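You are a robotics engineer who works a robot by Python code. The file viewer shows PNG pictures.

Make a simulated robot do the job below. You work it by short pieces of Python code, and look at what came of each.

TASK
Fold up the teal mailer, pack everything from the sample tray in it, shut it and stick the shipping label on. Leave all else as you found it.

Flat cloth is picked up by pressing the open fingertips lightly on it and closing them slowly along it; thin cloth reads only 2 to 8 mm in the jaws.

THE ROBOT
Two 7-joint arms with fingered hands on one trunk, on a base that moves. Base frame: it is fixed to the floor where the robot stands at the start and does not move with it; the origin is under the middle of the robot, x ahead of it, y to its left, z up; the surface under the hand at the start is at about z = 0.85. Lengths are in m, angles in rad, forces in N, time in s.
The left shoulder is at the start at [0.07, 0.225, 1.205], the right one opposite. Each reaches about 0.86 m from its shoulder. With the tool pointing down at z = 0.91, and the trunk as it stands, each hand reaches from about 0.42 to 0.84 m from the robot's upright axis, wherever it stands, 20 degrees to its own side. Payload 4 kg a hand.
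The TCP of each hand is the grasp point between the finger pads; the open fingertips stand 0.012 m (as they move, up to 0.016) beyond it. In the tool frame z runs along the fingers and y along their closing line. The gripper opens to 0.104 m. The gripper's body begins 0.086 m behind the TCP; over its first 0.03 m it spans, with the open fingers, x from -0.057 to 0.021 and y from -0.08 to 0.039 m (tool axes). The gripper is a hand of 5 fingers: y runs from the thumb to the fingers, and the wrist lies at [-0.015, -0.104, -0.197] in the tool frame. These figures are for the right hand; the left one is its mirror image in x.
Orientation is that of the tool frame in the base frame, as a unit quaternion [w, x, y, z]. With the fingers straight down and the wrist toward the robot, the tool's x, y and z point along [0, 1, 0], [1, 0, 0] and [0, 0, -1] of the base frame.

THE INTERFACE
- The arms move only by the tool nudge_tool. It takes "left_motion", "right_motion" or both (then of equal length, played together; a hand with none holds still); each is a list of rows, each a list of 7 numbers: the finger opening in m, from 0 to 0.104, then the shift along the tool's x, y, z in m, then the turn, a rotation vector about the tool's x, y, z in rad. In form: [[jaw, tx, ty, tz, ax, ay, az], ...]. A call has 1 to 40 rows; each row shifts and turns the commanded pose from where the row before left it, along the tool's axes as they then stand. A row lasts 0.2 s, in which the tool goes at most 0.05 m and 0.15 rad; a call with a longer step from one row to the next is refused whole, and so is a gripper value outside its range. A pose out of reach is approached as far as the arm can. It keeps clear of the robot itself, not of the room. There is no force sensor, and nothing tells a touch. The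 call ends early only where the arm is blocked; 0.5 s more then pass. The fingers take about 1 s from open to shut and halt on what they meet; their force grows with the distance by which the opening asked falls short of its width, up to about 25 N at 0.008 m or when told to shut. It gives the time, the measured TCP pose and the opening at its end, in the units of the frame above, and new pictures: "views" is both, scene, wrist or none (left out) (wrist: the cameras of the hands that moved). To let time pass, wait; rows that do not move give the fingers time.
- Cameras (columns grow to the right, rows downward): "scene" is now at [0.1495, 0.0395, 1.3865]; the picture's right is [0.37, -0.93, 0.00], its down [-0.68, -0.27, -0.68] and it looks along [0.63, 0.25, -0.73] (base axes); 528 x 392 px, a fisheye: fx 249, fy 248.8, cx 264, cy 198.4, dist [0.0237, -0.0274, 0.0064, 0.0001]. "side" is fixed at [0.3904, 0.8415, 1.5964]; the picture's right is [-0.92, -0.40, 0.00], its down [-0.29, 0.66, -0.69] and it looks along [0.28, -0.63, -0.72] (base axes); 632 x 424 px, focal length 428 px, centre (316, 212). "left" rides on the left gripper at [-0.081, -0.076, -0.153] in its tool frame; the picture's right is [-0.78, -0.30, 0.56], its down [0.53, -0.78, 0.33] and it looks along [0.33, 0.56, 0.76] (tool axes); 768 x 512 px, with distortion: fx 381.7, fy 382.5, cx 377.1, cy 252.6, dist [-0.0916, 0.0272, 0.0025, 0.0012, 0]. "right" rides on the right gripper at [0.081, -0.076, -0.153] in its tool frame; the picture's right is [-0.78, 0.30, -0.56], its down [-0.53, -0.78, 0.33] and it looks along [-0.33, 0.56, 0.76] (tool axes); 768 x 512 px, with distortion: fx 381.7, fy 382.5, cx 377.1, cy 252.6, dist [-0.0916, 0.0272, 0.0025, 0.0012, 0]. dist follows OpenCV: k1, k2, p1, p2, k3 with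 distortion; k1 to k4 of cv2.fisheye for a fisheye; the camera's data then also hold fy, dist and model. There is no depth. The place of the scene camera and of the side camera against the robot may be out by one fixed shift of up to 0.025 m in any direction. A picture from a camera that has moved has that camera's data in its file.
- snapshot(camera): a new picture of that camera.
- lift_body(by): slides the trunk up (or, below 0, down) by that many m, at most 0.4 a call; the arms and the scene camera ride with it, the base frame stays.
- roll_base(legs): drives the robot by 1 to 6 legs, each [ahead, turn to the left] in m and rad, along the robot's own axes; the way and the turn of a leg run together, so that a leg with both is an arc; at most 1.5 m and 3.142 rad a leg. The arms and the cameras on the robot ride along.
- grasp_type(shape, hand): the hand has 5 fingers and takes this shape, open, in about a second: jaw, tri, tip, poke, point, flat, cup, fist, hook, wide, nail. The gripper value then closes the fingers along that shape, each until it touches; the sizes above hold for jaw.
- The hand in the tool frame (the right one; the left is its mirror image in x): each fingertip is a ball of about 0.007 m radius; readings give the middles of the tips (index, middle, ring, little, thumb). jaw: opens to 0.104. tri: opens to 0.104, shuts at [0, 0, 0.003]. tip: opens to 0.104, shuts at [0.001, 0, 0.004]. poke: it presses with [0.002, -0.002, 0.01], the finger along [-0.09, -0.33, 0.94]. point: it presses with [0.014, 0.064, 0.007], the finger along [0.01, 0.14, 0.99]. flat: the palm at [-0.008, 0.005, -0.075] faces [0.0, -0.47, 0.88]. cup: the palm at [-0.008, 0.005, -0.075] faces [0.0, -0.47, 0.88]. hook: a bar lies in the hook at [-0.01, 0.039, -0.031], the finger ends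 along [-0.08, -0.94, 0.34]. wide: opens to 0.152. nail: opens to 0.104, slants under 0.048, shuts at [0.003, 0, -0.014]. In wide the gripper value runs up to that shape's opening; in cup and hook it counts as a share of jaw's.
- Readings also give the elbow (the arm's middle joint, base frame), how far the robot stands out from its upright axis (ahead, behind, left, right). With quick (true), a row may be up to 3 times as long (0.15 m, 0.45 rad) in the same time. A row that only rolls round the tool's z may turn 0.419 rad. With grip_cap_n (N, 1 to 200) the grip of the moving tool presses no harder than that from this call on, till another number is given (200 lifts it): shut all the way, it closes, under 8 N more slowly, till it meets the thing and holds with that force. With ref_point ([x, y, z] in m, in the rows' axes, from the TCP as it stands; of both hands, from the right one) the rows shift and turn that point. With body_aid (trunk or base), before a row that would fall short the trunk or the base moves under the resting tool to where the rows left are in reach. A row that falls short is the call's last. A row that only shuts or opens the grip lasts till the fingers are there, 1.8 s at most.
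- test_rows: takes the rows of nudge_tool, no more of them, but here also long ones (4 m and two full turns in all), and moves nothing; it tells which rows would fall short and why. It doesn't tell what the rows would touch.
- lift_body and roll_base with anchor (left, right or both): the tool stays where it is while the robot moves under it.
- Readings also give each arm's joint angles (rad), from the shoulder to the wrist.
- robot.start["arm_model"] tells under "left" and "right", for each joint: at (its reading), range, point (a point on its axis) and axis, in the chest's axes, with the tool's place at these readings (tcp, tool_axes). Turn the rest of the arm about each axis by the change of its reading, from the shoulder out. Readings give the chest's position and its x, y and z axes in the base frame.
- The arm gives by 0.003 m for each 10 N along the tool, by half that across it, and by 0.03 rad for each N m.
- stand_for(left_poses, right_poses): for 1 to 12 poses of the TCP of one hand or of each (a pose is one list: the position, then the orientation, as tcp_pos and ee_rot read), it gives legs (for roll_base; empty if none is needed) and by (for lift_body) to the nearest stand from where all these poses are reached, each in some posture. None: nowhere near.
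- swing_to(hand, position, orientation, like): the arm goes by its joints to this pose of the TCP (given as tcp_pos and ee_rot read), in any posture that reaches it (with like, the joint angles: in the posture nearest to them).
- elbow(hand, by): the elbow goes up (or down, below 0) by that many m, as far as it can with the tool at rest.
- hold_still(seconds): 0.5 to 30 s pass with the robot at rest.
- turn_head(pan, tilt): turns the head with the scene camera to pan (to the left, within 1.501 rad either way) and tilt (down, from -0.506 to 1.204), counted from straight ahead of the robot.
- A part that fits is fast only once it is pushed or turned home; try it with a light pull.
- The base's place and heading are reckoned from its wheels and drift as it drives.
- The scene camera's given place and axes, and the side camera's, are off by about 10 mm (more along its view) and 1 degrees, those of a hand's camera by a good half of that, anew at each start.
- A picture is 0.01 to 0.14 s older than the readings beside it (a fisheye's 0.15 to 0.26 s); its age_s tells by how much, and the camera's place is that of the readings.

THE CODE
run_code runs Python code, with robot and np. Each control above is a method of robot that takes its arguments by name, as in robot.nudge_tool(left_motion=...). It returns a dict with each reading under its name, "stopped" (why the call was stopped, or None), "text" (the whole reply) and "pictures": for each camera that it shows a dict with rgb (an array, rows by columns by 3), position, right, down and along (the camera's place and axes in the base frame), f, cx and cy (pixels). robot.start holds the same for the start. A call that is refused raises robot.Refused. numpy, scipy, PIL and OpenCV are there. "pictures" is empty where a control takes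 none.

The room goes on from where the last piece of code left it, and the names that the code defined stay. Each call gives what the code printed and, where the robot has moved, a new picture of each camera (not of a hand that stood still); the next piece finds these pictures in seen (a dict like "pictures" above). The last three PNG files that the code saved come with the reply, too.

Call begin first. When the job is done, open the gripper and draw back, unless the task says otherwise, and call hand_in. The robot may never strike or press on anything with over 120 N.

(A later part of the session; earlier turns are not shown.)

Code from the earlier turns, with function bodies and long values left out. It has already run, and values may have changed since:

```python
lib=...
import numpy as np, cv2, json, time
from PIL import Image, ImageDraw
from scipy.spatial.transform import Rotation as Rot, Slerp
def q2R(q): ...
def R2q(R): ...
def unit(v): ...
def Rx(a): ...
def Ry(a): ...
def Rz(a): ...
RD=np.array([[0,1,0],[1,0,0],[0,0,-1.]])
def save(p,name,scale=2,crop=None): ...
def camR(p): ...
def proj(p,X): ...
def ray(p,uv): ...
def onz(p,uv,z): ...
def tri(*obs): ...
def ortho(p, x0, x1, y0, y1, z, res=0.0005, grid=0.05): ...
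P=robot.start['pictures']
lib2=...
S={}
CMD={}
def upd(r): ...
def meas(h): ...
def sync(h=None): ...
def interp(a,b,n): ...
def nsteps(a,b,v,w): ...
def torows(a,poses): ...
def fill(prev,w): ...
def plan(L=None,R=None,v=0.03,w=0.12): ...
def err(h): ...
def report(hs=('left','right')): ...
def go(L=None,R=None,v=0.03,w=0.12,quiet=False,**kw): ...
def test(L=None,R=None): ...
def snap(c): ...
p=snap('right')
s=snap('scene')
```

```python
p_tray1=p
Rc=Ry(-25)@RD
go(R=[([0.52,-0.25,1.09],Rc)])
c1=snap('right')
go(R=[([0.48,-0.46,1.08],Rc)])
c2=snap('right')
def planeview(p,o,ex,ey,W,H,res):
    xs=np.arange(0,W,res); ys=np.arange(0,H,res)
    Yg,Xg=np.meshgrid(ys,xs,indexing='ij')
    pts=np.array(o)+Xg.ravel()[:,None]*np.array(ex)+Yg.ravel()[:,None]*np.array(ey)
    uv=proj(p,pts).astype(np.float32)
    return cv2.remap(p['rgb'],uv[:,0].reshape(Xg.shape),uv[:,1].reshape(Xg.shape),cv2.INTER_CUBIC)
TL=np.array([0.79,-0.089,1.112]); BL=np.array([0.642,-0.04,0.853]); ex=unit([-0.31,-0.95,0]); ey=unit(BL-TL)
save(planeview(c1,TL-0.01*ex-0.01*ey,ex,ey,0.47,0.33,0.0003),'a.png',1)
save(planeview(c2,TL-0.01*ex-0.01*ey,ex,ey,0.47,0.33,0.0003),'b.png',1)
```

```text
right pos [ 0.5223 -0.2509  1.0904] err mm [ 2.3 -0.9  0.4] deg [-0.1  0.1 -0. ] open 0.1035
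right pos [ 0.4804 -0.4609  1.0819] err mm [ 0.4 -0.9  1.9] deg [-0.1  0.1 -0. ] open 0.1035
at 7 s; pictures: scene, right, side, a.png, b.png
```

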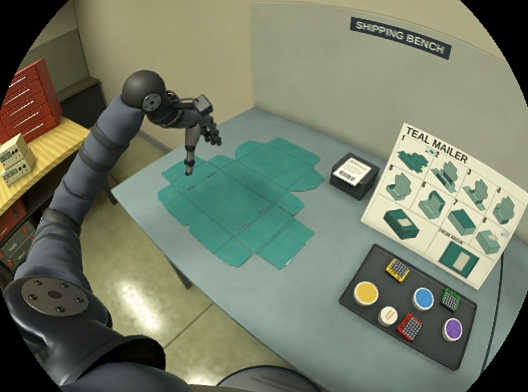

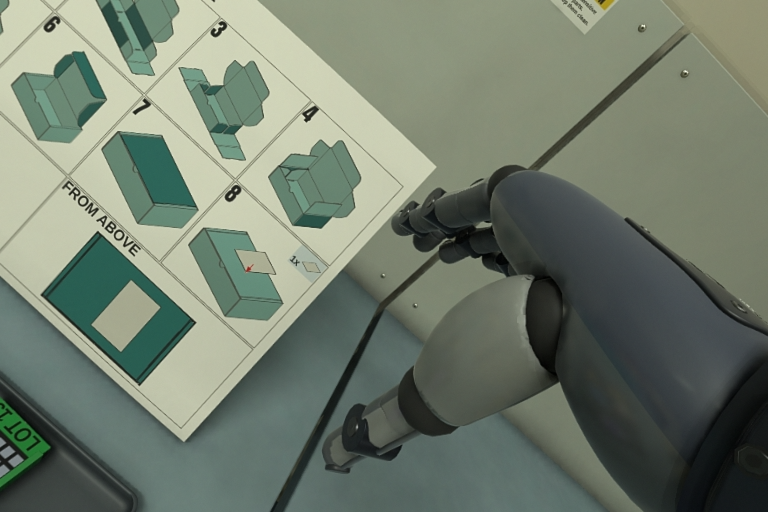

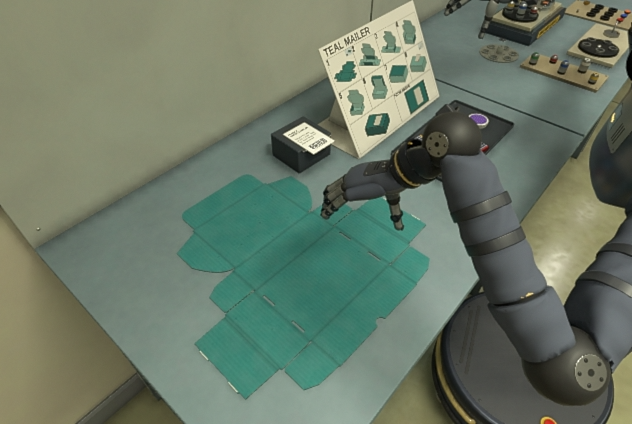

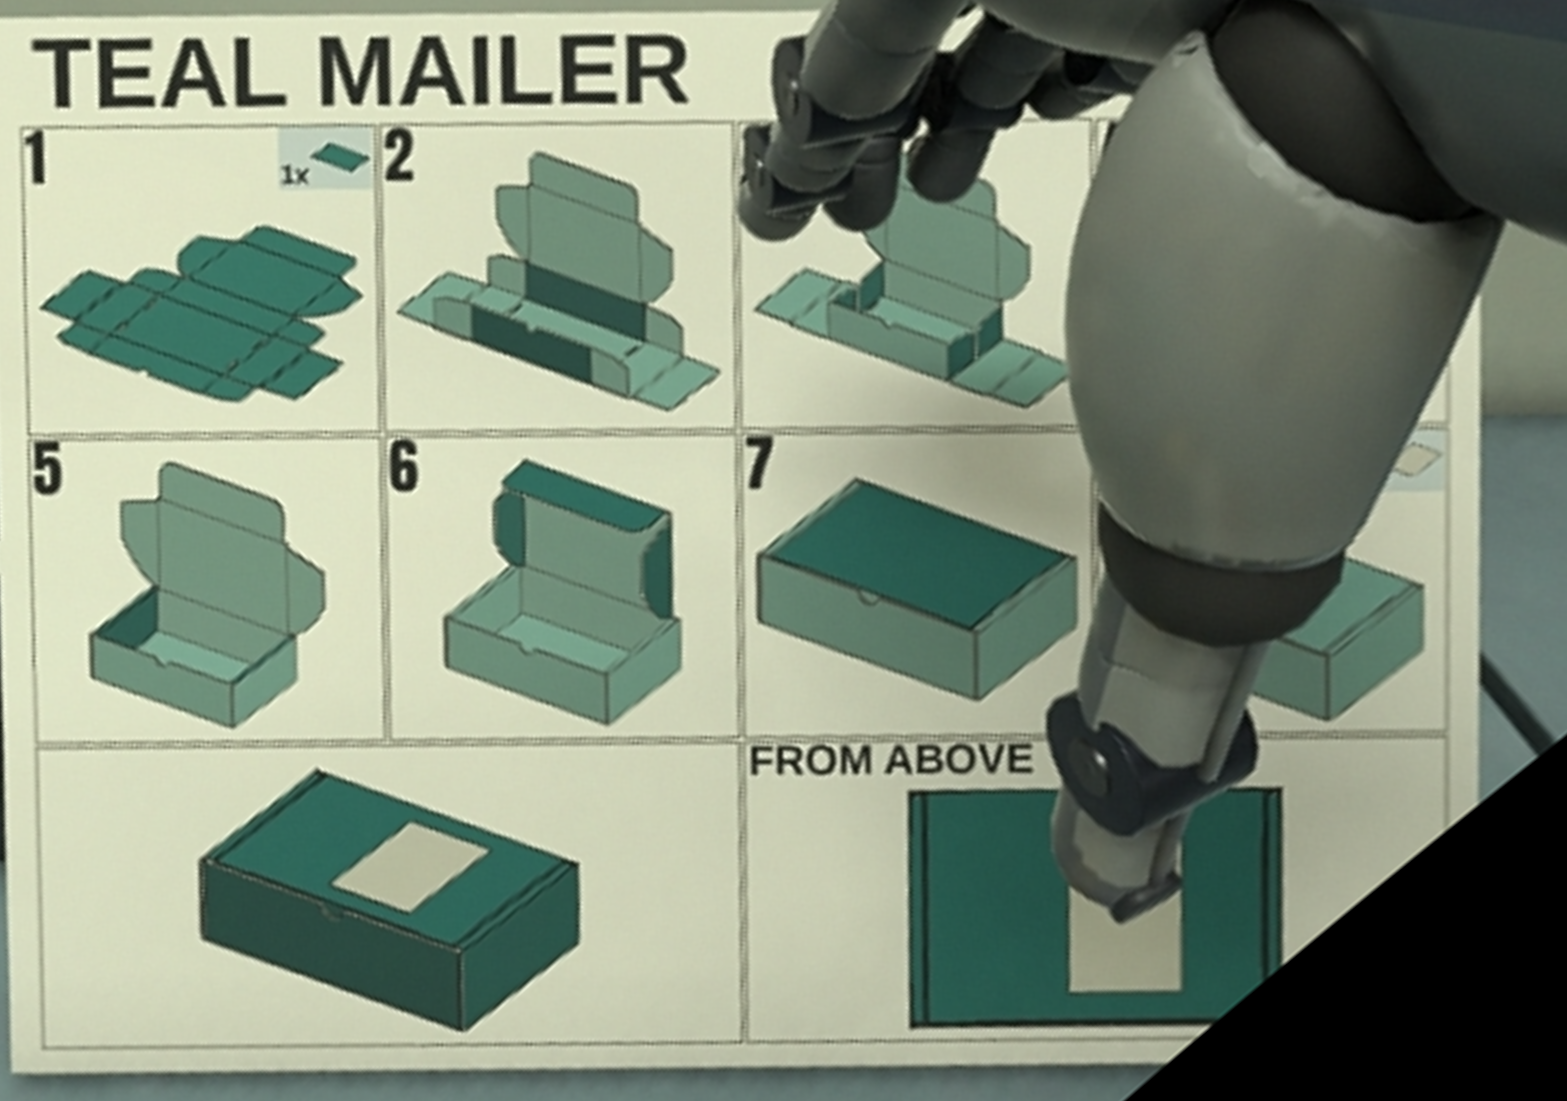

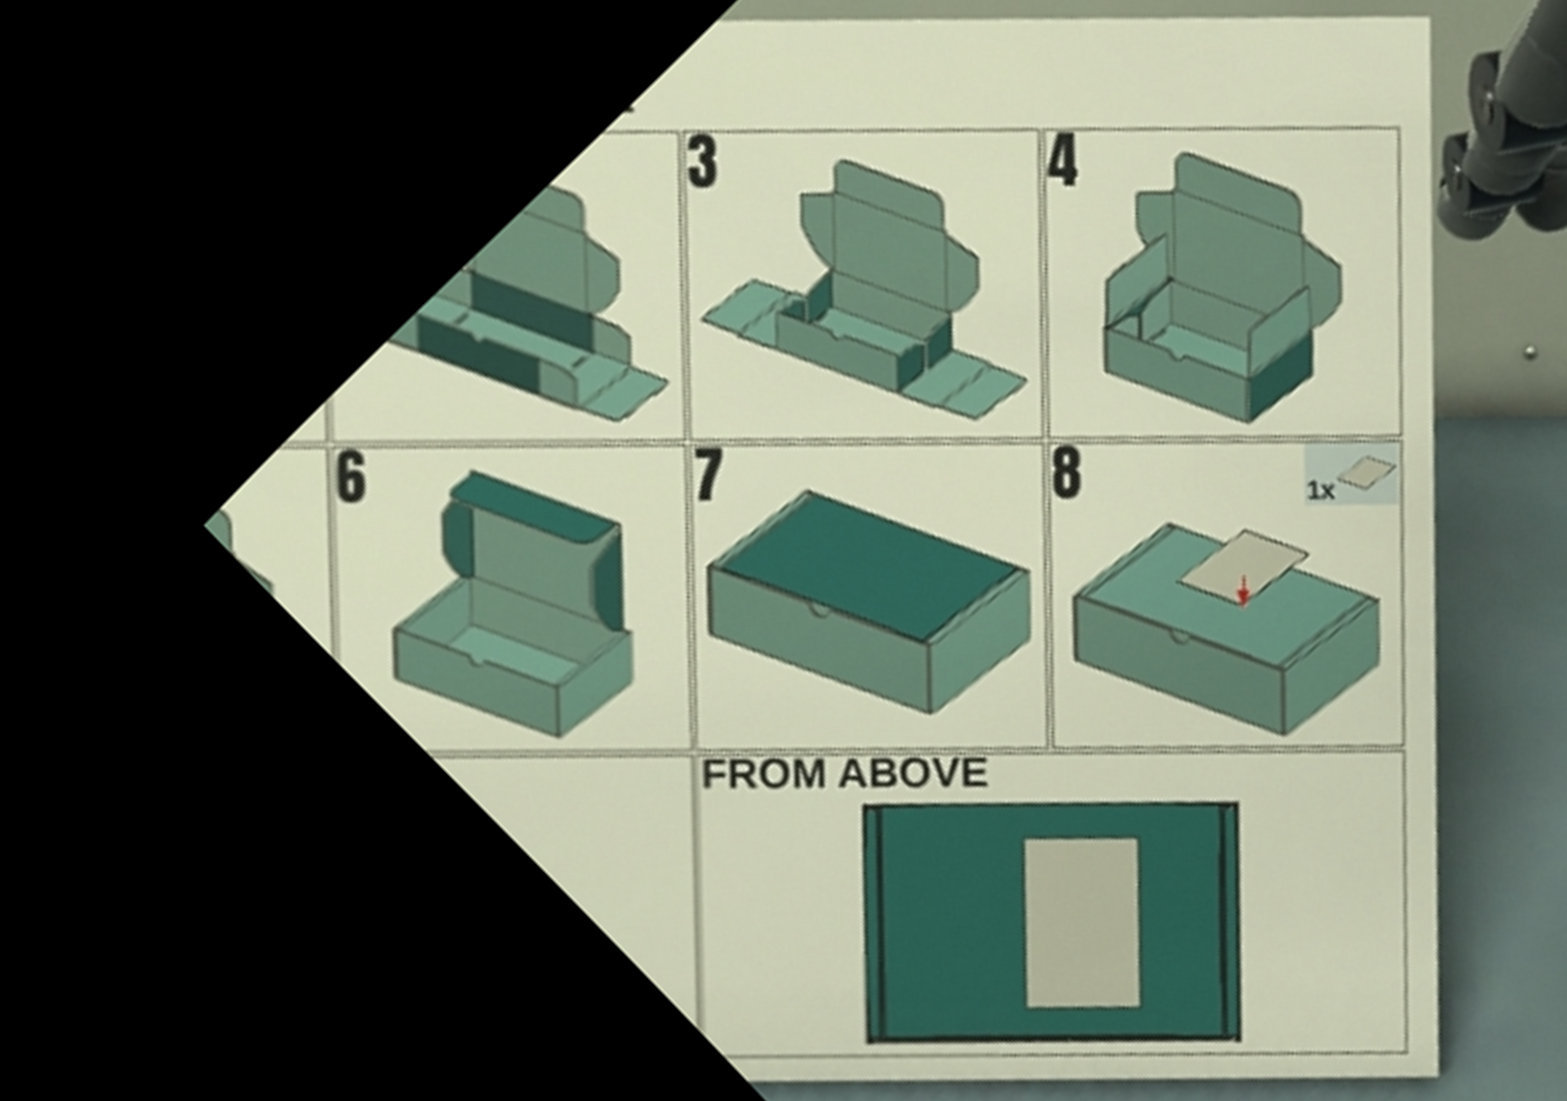

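```python
go(R=[([0.42,-0.3,1.12],RD)])
p_tray2=snap('right')
r=upd(robot.turn_head(pan=1.2,tilt=0.9)); save(r['pictures']['scene'],'a.png',2); sl=r['pictures']['scene']
r=upd(robot.turn_head(pan=-1.2,tilt=0.9)); save(r['pictures']['scene'],'b.png',2)
r=upd(robot.turn_head(pan=1.5,tilt=0.4)); save(r['pictures']['scene'],'c.png',2)
r=upd(robot.turn_head(pan=-0.5,tilt=1.0)); s_tray=r['pictures']['scene']
print(r['text'])
```

```text
right pos [ 0.421  -0.299   1.1218] err mm [1.  1.  1.8] deg [-0.3 -0.2  0.1] open 0.1035
t: 17.6
left_tcp_pos: [0.5004, 0.3505, 1.0646]
left_ee_rot: [-0.001, 0.707, 0.708, 0.0]
left_opening: 0.1037
left_shape: jaw
left_fingertips: [[-0.0062, 0.0571, 0.003], [0.0105, 0.0585, 0.0039], [0.0276, 0.0602, 0.0], [0.0434, 0.0573, -0.0191], [-0.0002, -0.0586, 0.0018]]
left_joint angles: [0.639, 1.054, -0.209, 2.08, 1.019, -1.648, 0.541]
left_elbow: [0.1864, 0.5103, 1.0844]
right_tcp_pos: [0.4195, -0.2994, 1.1197]
right_ee_rot: [0.002, 0.707, 0.708, -0.001]
right_opening: 0.1035
right_shape: jaw
right_fingertips: [[0.0056, 0.0581, 0.0032], [-0.0111, 0.0584, 0.0038], [-0.0279, 0.0583, -0.0002], [-0.0433, 0.0569, -0.0188], [-0.0004, -0.0585, 0.0011]]
right_joint angles: [1.227, 1.374, -0.749, 2.354, -1.801, 1.578, -2.238]
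right_elbow: [0.1484, -0.5464, 1.1957]
trunk travel left (down, up): [-0.7, 0.24]
robot x, y, heading: [-0.0013, -0.0007, 0.001]
stands out: [0.577, 0.27, 0.59, 0.619]
chest position: [-0.0008, -0.0002, 1.2074]
chest axes: [[1.0, 0.0, -0.0001], [0.0, 1.0, 0.0], [0.0001, 0.0, 1.0]]
head pan, tilt: [-0.499, 1.0]
at 18 s; pictures: scene, right, side, a.png, b.png, c.png
```

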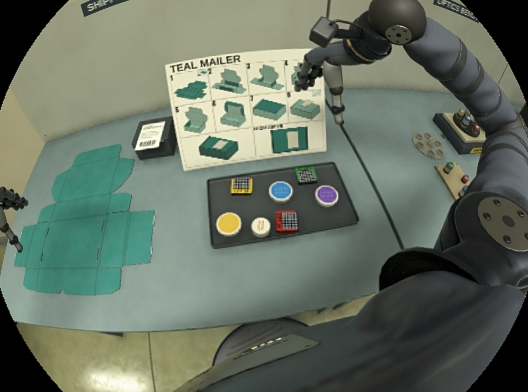

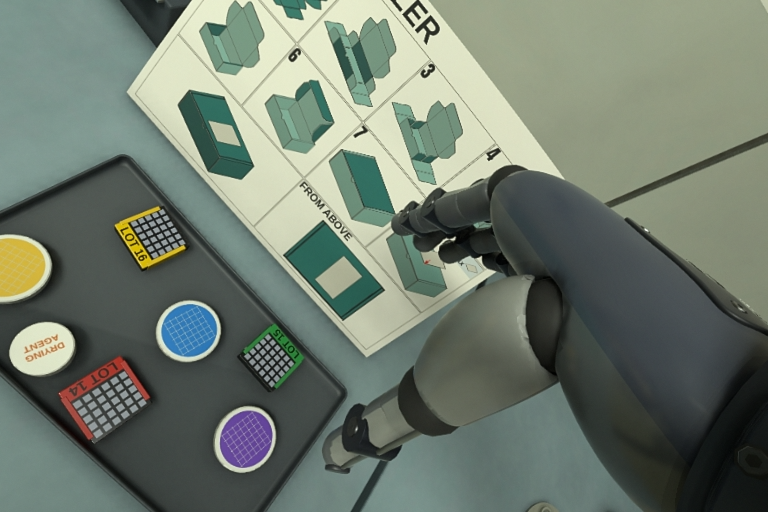

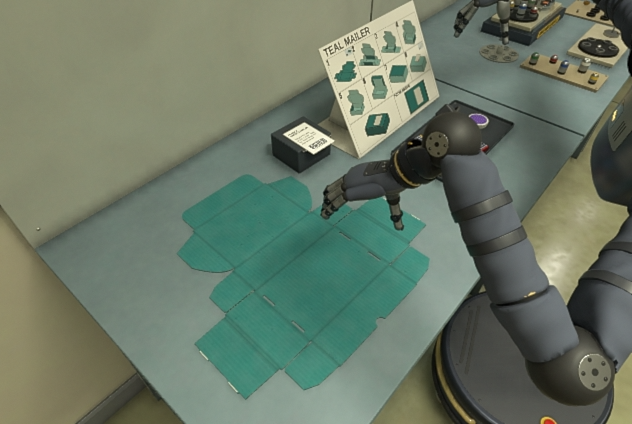

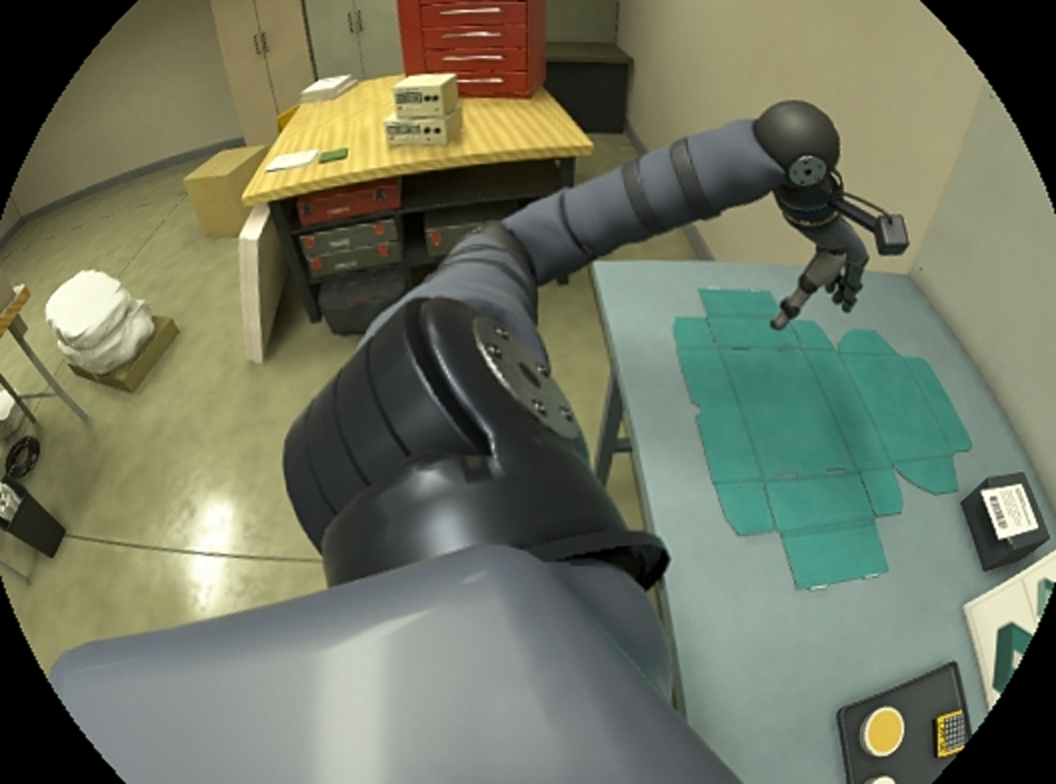

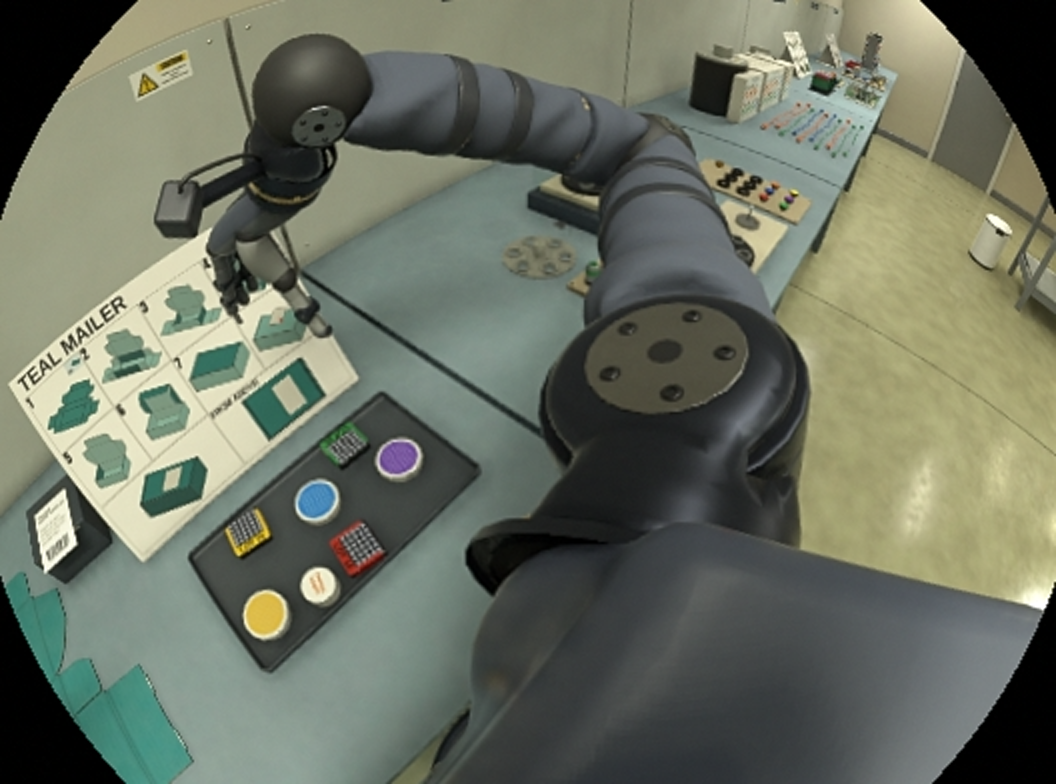

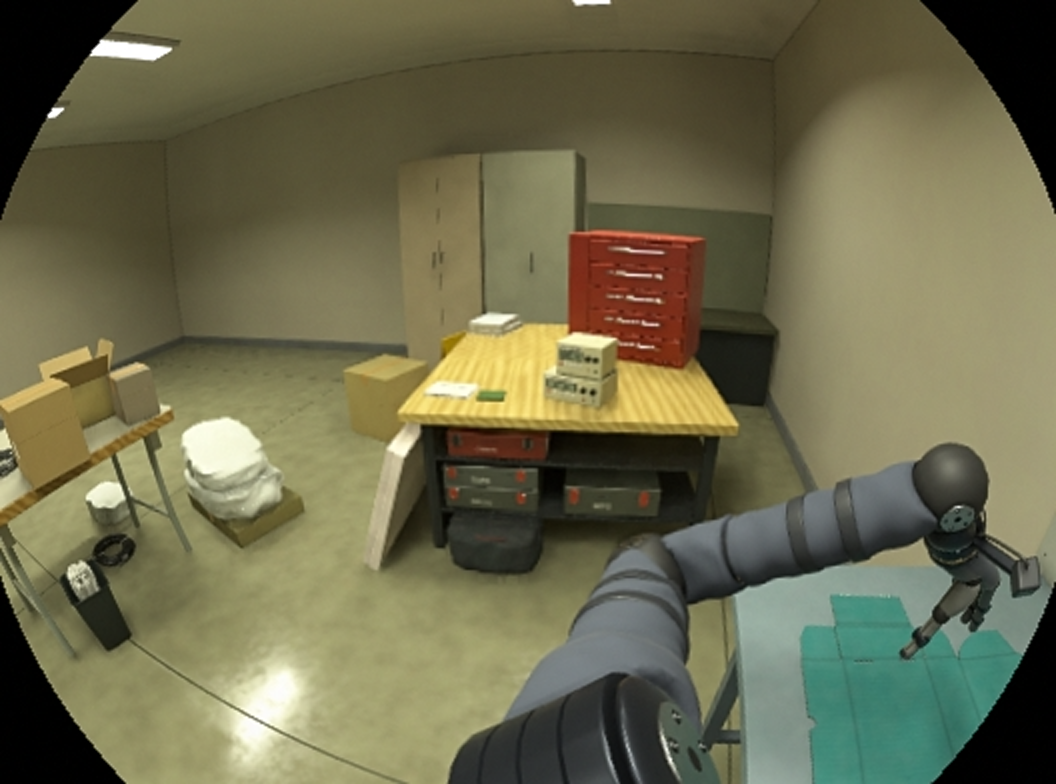

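```python
print('leg foot',onz(P['scene'],[(188,287)],0), onz(sl,[(300,243)],0))
print('workbench',onz(sl,[(296,76),(122,101)],0.9),onz(sl,[(157,160),(282,141),(130,180)],0))
# blank corners from left-cam ortho
def o2w(c,r): return np.array([0.95-r*0.0007,0.8-c*0.0007])
cs=[o2w(836,479),o2w(756,699),o2w(508,359)]
print(cs, np.linalg.norm(cs[0]-cs[1]),np.linalg.norm(cs[0]-cs[2]),np.degrees(np.arctan2(*(cs[0]-cs[1])[::-1])),np.degrees(np.arctan2(*(cs[2]-cs[0])[::-1]))-90)
print('centre',(cs[1]+cs[2])/2)
save(ortho(sl,-0.6,1.2,-0.3,1.8,0.0,0.002,0.2),'a.png',1)
```

```text
leg foot [[0.4983 0.67   0.    ]] [[0.5649 0.6975 0.    ]]
workbench [[ 0.6301  1.0758  0.9   ]
 [-0.1791  1.2259  0.9   ]] [[-0.2305  1.8509 -0.    ]
 [ 0.8683  1.6603  0.    ]
 [-0.4889  1.7035  0.    ]]
[array([0.6147, 0.2148]), array([0.4607, 0.2708]), array([0.6987, 0.4444])] 0.16386579875007481 0.24448345547296235 -19.98310652189995 -20.095231191904787
centre [0.5797 0.3576]
at 18 s; pictures: a.png
```

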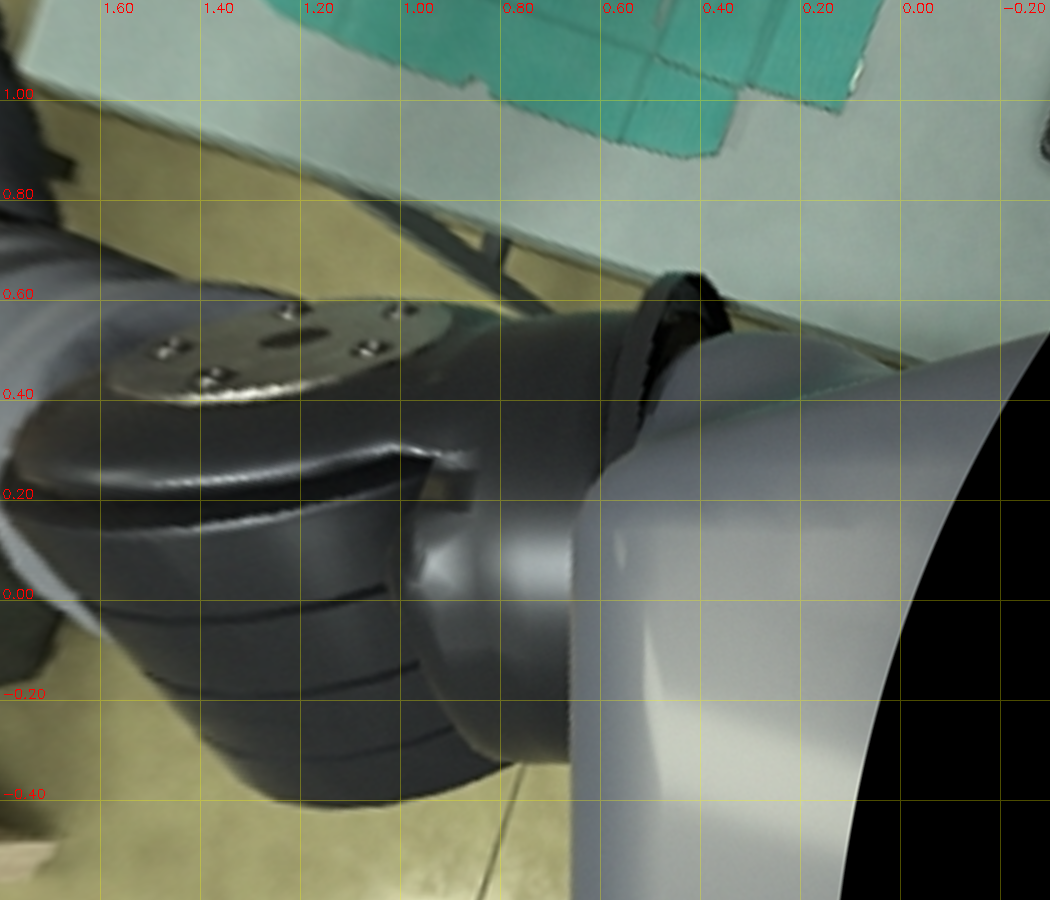

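```python
go(L=[([0.45,0.3,1.12],RD)])
upd(robot.turn_head(pan=0,tilt=0.95))
r=upd(robot.roll_base(legs=[[-0.15,0]])); print(S['robot x, y, heading'])
x,y,h=S['robot x, y, heading']
H0=np.radians(-20); tgt=np.array([0.58,0.358])-0.56*np.array([np.cos(H0),np.sin(H0)]); pre=tgt-0.1*np.array([np.cos(H0),np.sin(H0)])
d=pre-[x,y]; a=np.arctan2(d[1],d[0])
r=upd(robot.roll_base(legs=[[0,a-h],[float(np.linalg.norm(d)),0],[0,H0-a]])); print(S['robot x, y, heading'],pre,tgt)
sync()
```

```text
left pos [0.4496 0.2995 1.1188] err mm [-0.4 -0.5 -1.2] deg [0.2 0.  0.2] open 0.1034
[-0.149, 0.0008, -0.003]
[-0.0333, 0.5801, -0.361] [-0.0402  0.5837] [0.0538 0.5495]
at 33 s; pictures: scene, right, left, side
```

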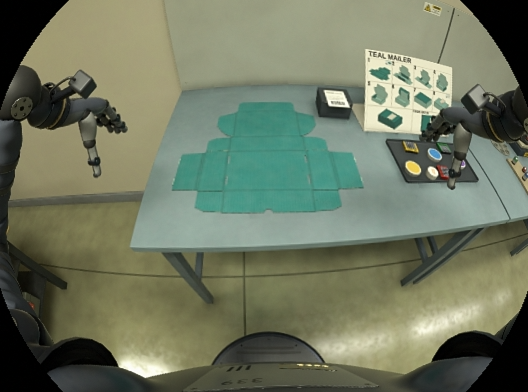

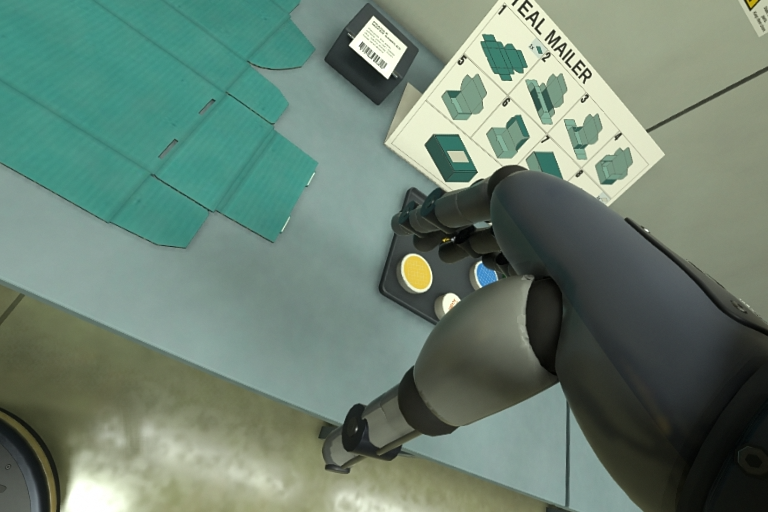

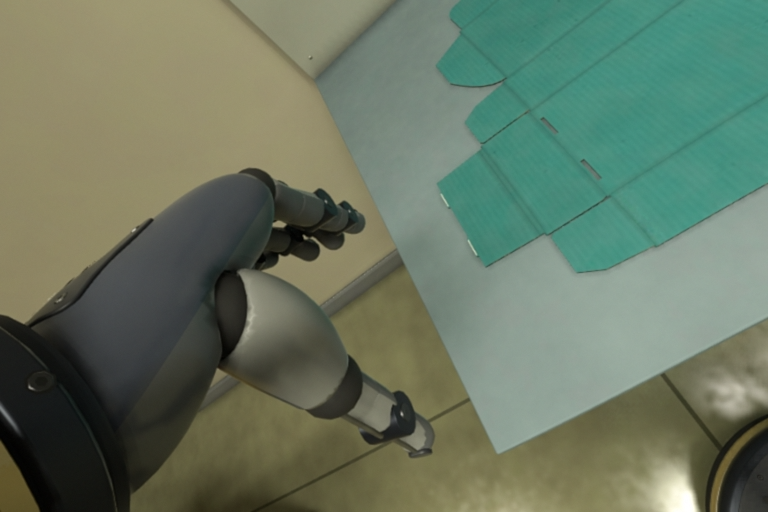

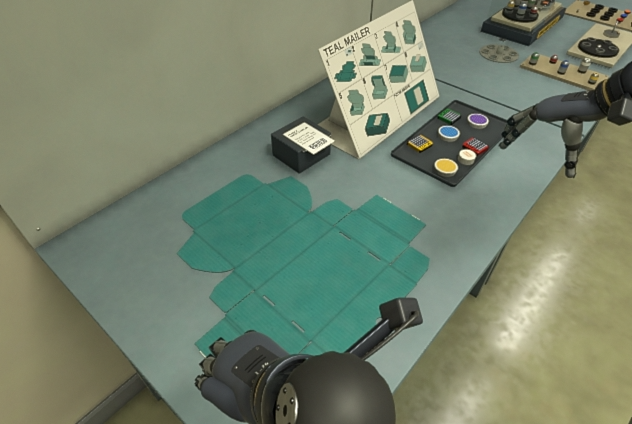

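```python
r=upd(robot.roll_base(legs=[[0.095,0.01]])); print(S['robot x, y, heading'])
lib3=r'''
WR=Rz(-20); WT=np.array([0.58,0.358,0.85])
def toW(p): return WR.T@(np.array(p,float)-WT)
def toB(p): return WR@np.array(p,float)+WT
def meas(h): return toW(S[h+'_tcp_pos']), WR.T@q2R(S[h+'_ee_rot'])
def cvt(p):
    q=dict(p); q['position']=toW(p['position'])
    for k in('right','down','along'): q[k]=WR.T@np.array(p[k],float)
    return q
def snap(c):
    r=robot.snapshot(camera=c); q=cvt(r['pictures'][c]); q['name']=c
    if c in('left','right'): q['tool']=meas(c)
    return q
def tips(h):
    p,R=meas(h); return p+np.array(S[h+'_fingertips'])@R.T
def shape(h,s):
    r=upd(robot.grasp_type(shape=s,hand=h)); CMD[h][2]=0.152 if s=='wide' else 0.104; return r
def swing(h,p,R,like=None):
    kw={} if like is None else {'like':list(like)}
    r=upd(robot.swing_to(hand=h,position=[float(x) for x in toB(p)],orientation=R2q(WR@R),**kw)); CMD[h][0]=np.array(p,float); CMD[h][1]=R; report([h]); return r
'''
open('lib3.py','w').write(lib3); exec(lib3); sync()
go(L=[([-0.02,0.2,0.2],RD)],R=[([-0.02,-0.2,0.2],RD)])
mL=snap('left'); mR=snap('right'); mS=snap('side'); mC=snap('scene')
save(ortho(mL,-0.2,0.42,-0.33,0.33,0.002,0.0005),'a.png',1)
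save(ortho(mR,-0.2,0.42,-0.33,0.33,0.002,0.0005),'b.png',1)
```

```text
[0.0537, 0.5463, -0.353]
left pos [-0.021   0.2021  0.2   ] err mm [-1.   2.1  0. ] deg [ 0.   0.  -0.4] open 0.1034
right pos [-0.0197 -0.2001  0.1998] err mm [ 0.3 -0.1 -0.2] deg [-0.2 -0.  -0.2] open 0.1035
at 36 s; pictures: scene, right, left, side, a.png, b.png
```

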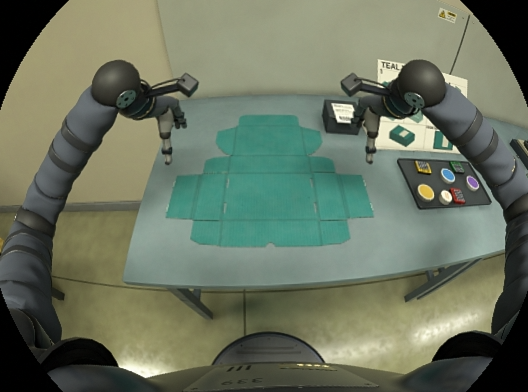

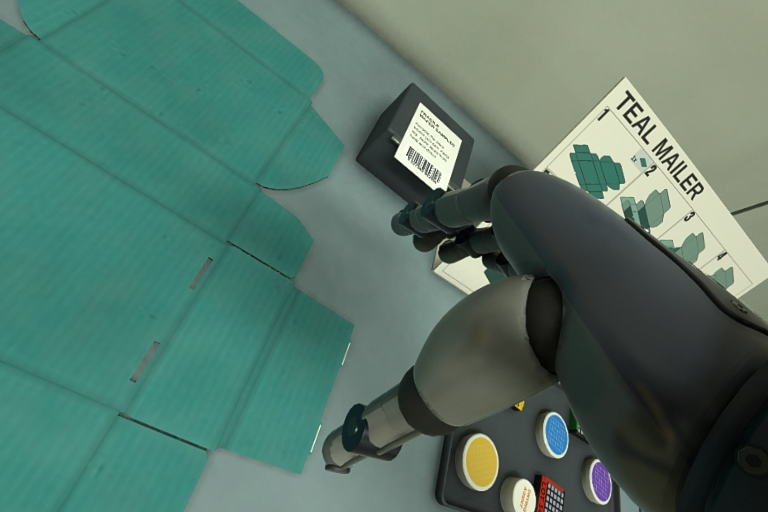

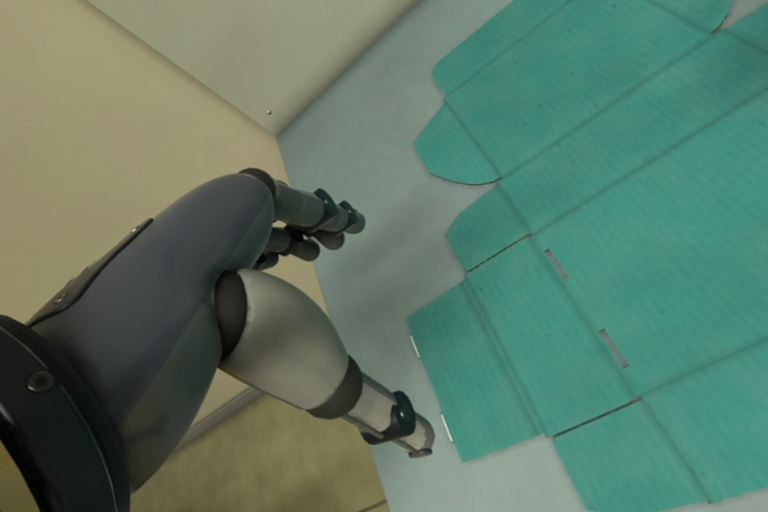

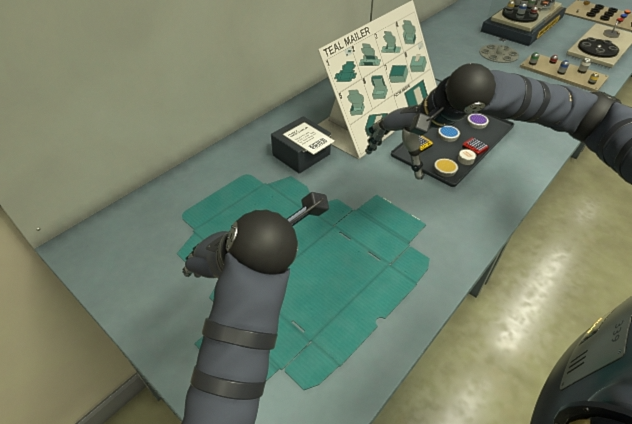

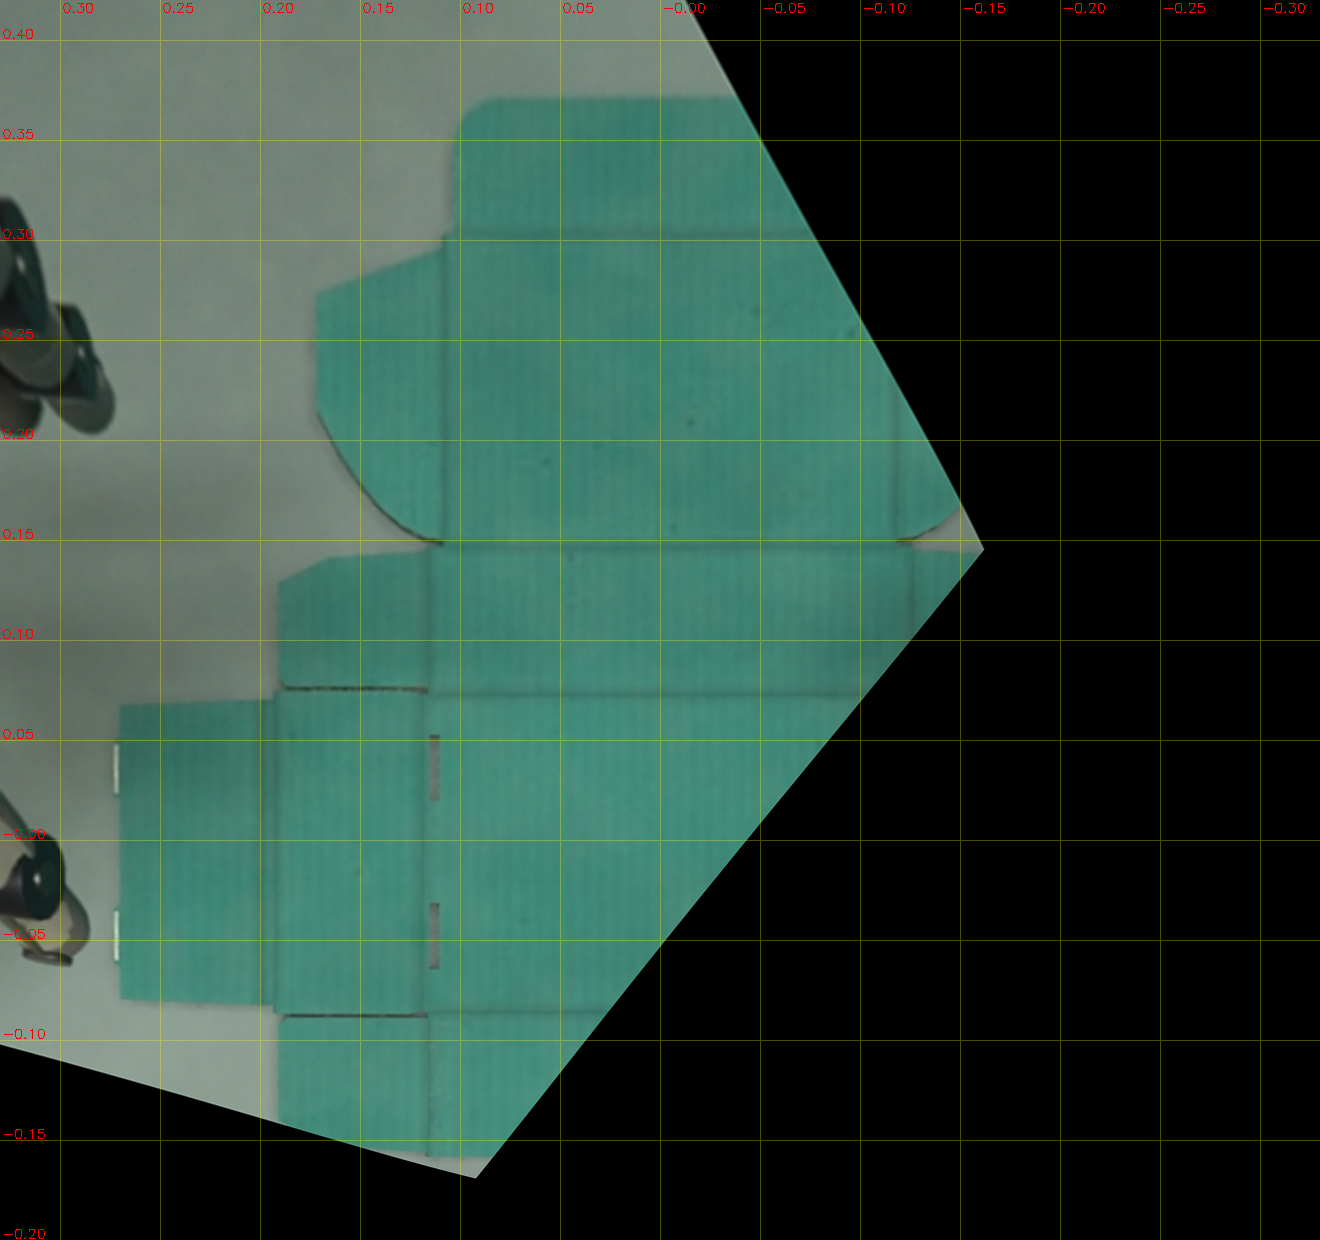

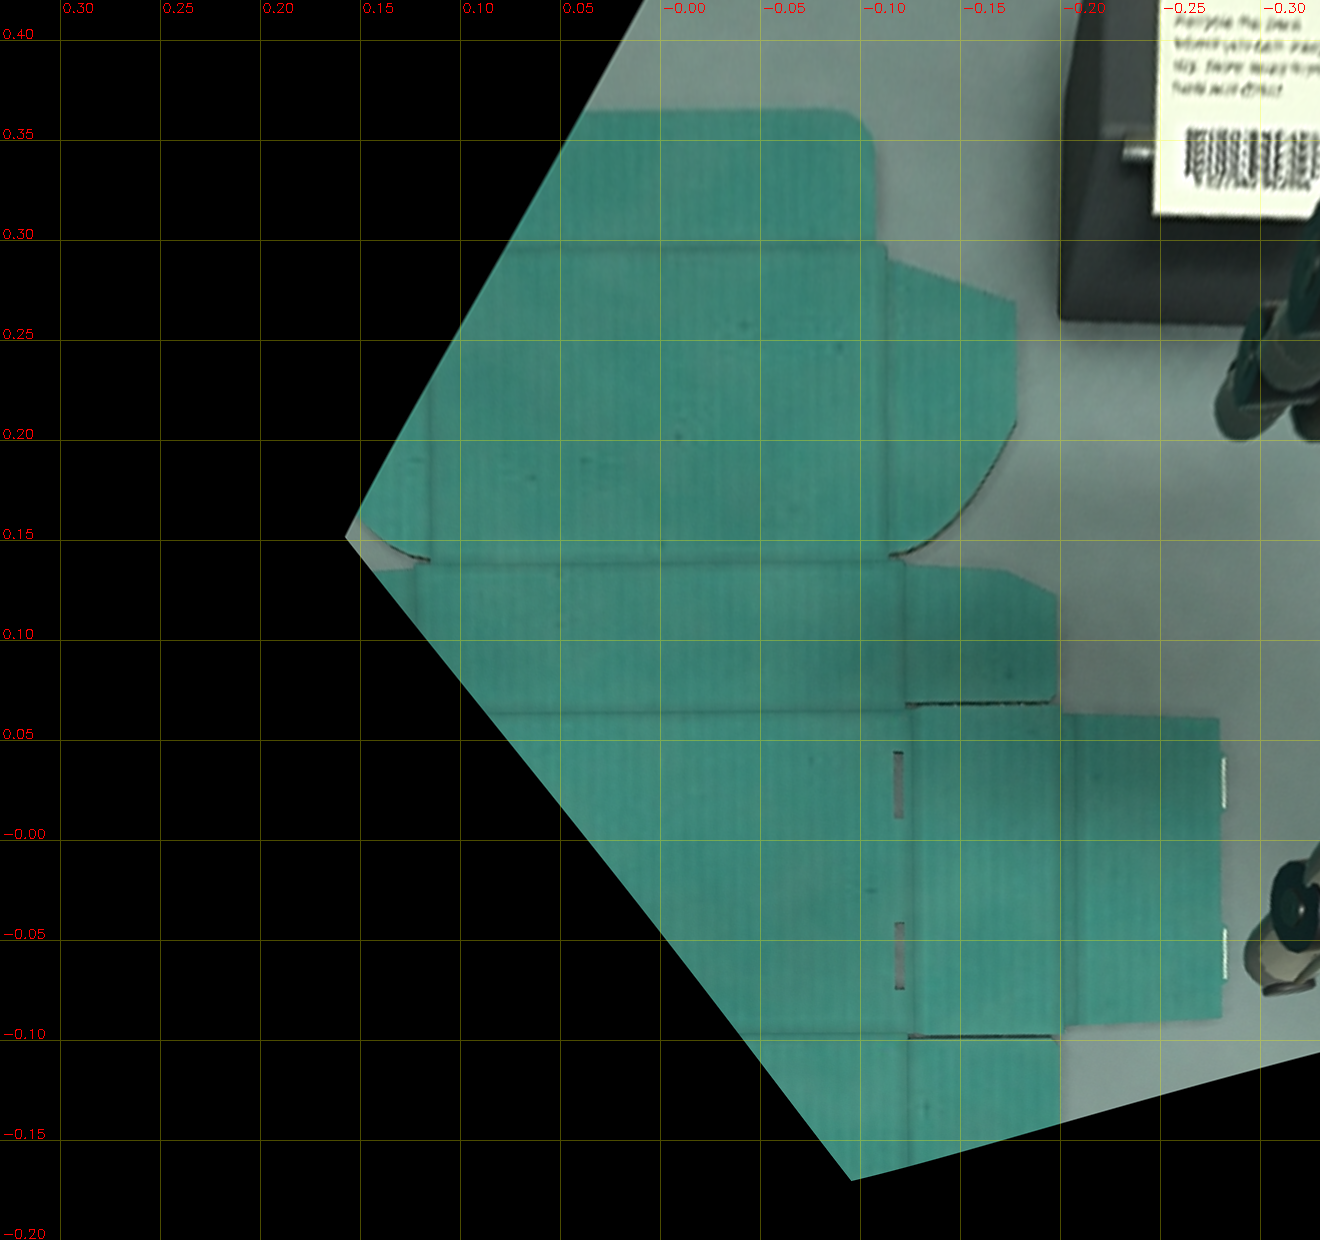

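```python
views=[mL,mR]
poses=[(-0.05,0.15,0.10,0,0),(-0.1,0.05,0.2,0,0),(0.0,0.05,0.22,-45,0),(0.08,0.15,0.12,-75,0),(0.05,0.22,0.2,25,10),(0.1,0.1,0.1,-10,0),(-0.1,0.15,0.2,-20,-25)]
go(R=[([-0.05,-0.33,0.25],RD)],quiet=True)
for x,y,z,yaw,pit in poses:
    try:
        go(L=[([x,y,z],Rz(yaw)@Ry(pit)@RD)]); upd(robot.hold_still(seconds=0.6)); views.append(snap('left'))
    except RuntimeError: pass
go(L=[([-0.05,0.33,0.25],RD)],quiet=True)
for x,y,z,yaw,pit in poses:
    try:
        go(R=[([x,-y,z],Rz(-yaw)@Ry(pit)@RD)]); upd(robot.hold_still(seconds=0.6)); views.append(snap('right'))
    except RuntimeError: pass
go(L=[([-0.1,0.42,0.3],RD)],R=[([-0.05,-0.33,0.25],RD)],quiet=True)
views.append(snap('side')); views.append(snap('scene'))
ims=[cv2.resize(v['rgb'],(384,256)) for v in views[:16]]
save(np.vstack([np.hstack(ims[i:i+4]) for i in range(0,16,4)]),'a.png',1)
```

```text
left pos [-0.0493  0.1506  0.1008] err mm [0.7 0.6 0.8] deg [ 0.1  0.1 -0.4] open 0.1034
left pos [-0.0995  0.0503  0.1997] err mm [ 0.5  0.3 -0.3] deg [ 0.1 -0.1 -0.2] open 0.1034
left pos [0.002  0.0492 0.2196] err mm [ 2.  -0.8 -0.4] deg [-0.3 -0.  -0.3] open 0.1034
left pos [0.0817 0.151  0.117 ] err mm [ 1.7  1.  -3. ] deg [-0.5  0.3 -0.3] open 0.1034
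left pos [0.0499 0.2196 0.1978] err mm [-0.1 -0.4 -2.2] deg [-0.1 -0.1  0.1] open 0.1034
left pos [0.1001 0.0986 0.0991] err mm [ 0.1 -1.4 -0.9] deg [-0.3 -0.  -0.1] open 0.1034
left pos [-0.0908  0.1484  0.1945] err mm [ 9.2 -1.6 -5.5] deg [0.3 1.  0.3] open 0.1034
right pos [-0.0506 -0.1516  0.0993] err mm [-0.6 -1.6 -0.7] deg [-0.3 -0.1 -0.4] open 0.1035
right pos [-0.0978 -0.0503  0.2011] err mm [ 2.2 -0.3  1.1] deg [-0.2 -0.1 -0.2] open 0.1035
right pos [ 0.0015 -0.0511  0.2194] err mm [ 1.5 -1.1 -0.6] deg [ 0.   0.2 -0.3] open 0.1035
right pos [ 0.0169 -0.0715  0.1992] err mm [-63.1  78.5  79.2] deg [ -0.    0.1 -24.1] open 0.1035
right pos [-0.0367 -0.1238  0.2765] err mm [-86.7  96.2  76.5] deg [ -0.2   0.1 -23.8] open 0.1035
right pos [ 0.0565 -0.0349  0.1764] err mm [-43.5  65.1  76.4] deg [ -0.3   0.3 -23.7] open 0.1035
right pos [-0.1475 -0.0003  0.2782] err mm [-47.5 149.7  78.2] deg [ -0.5   0.1 -23.8] open 0.1035
at 79 s; pictures: scene, right, left, side, a.png
```

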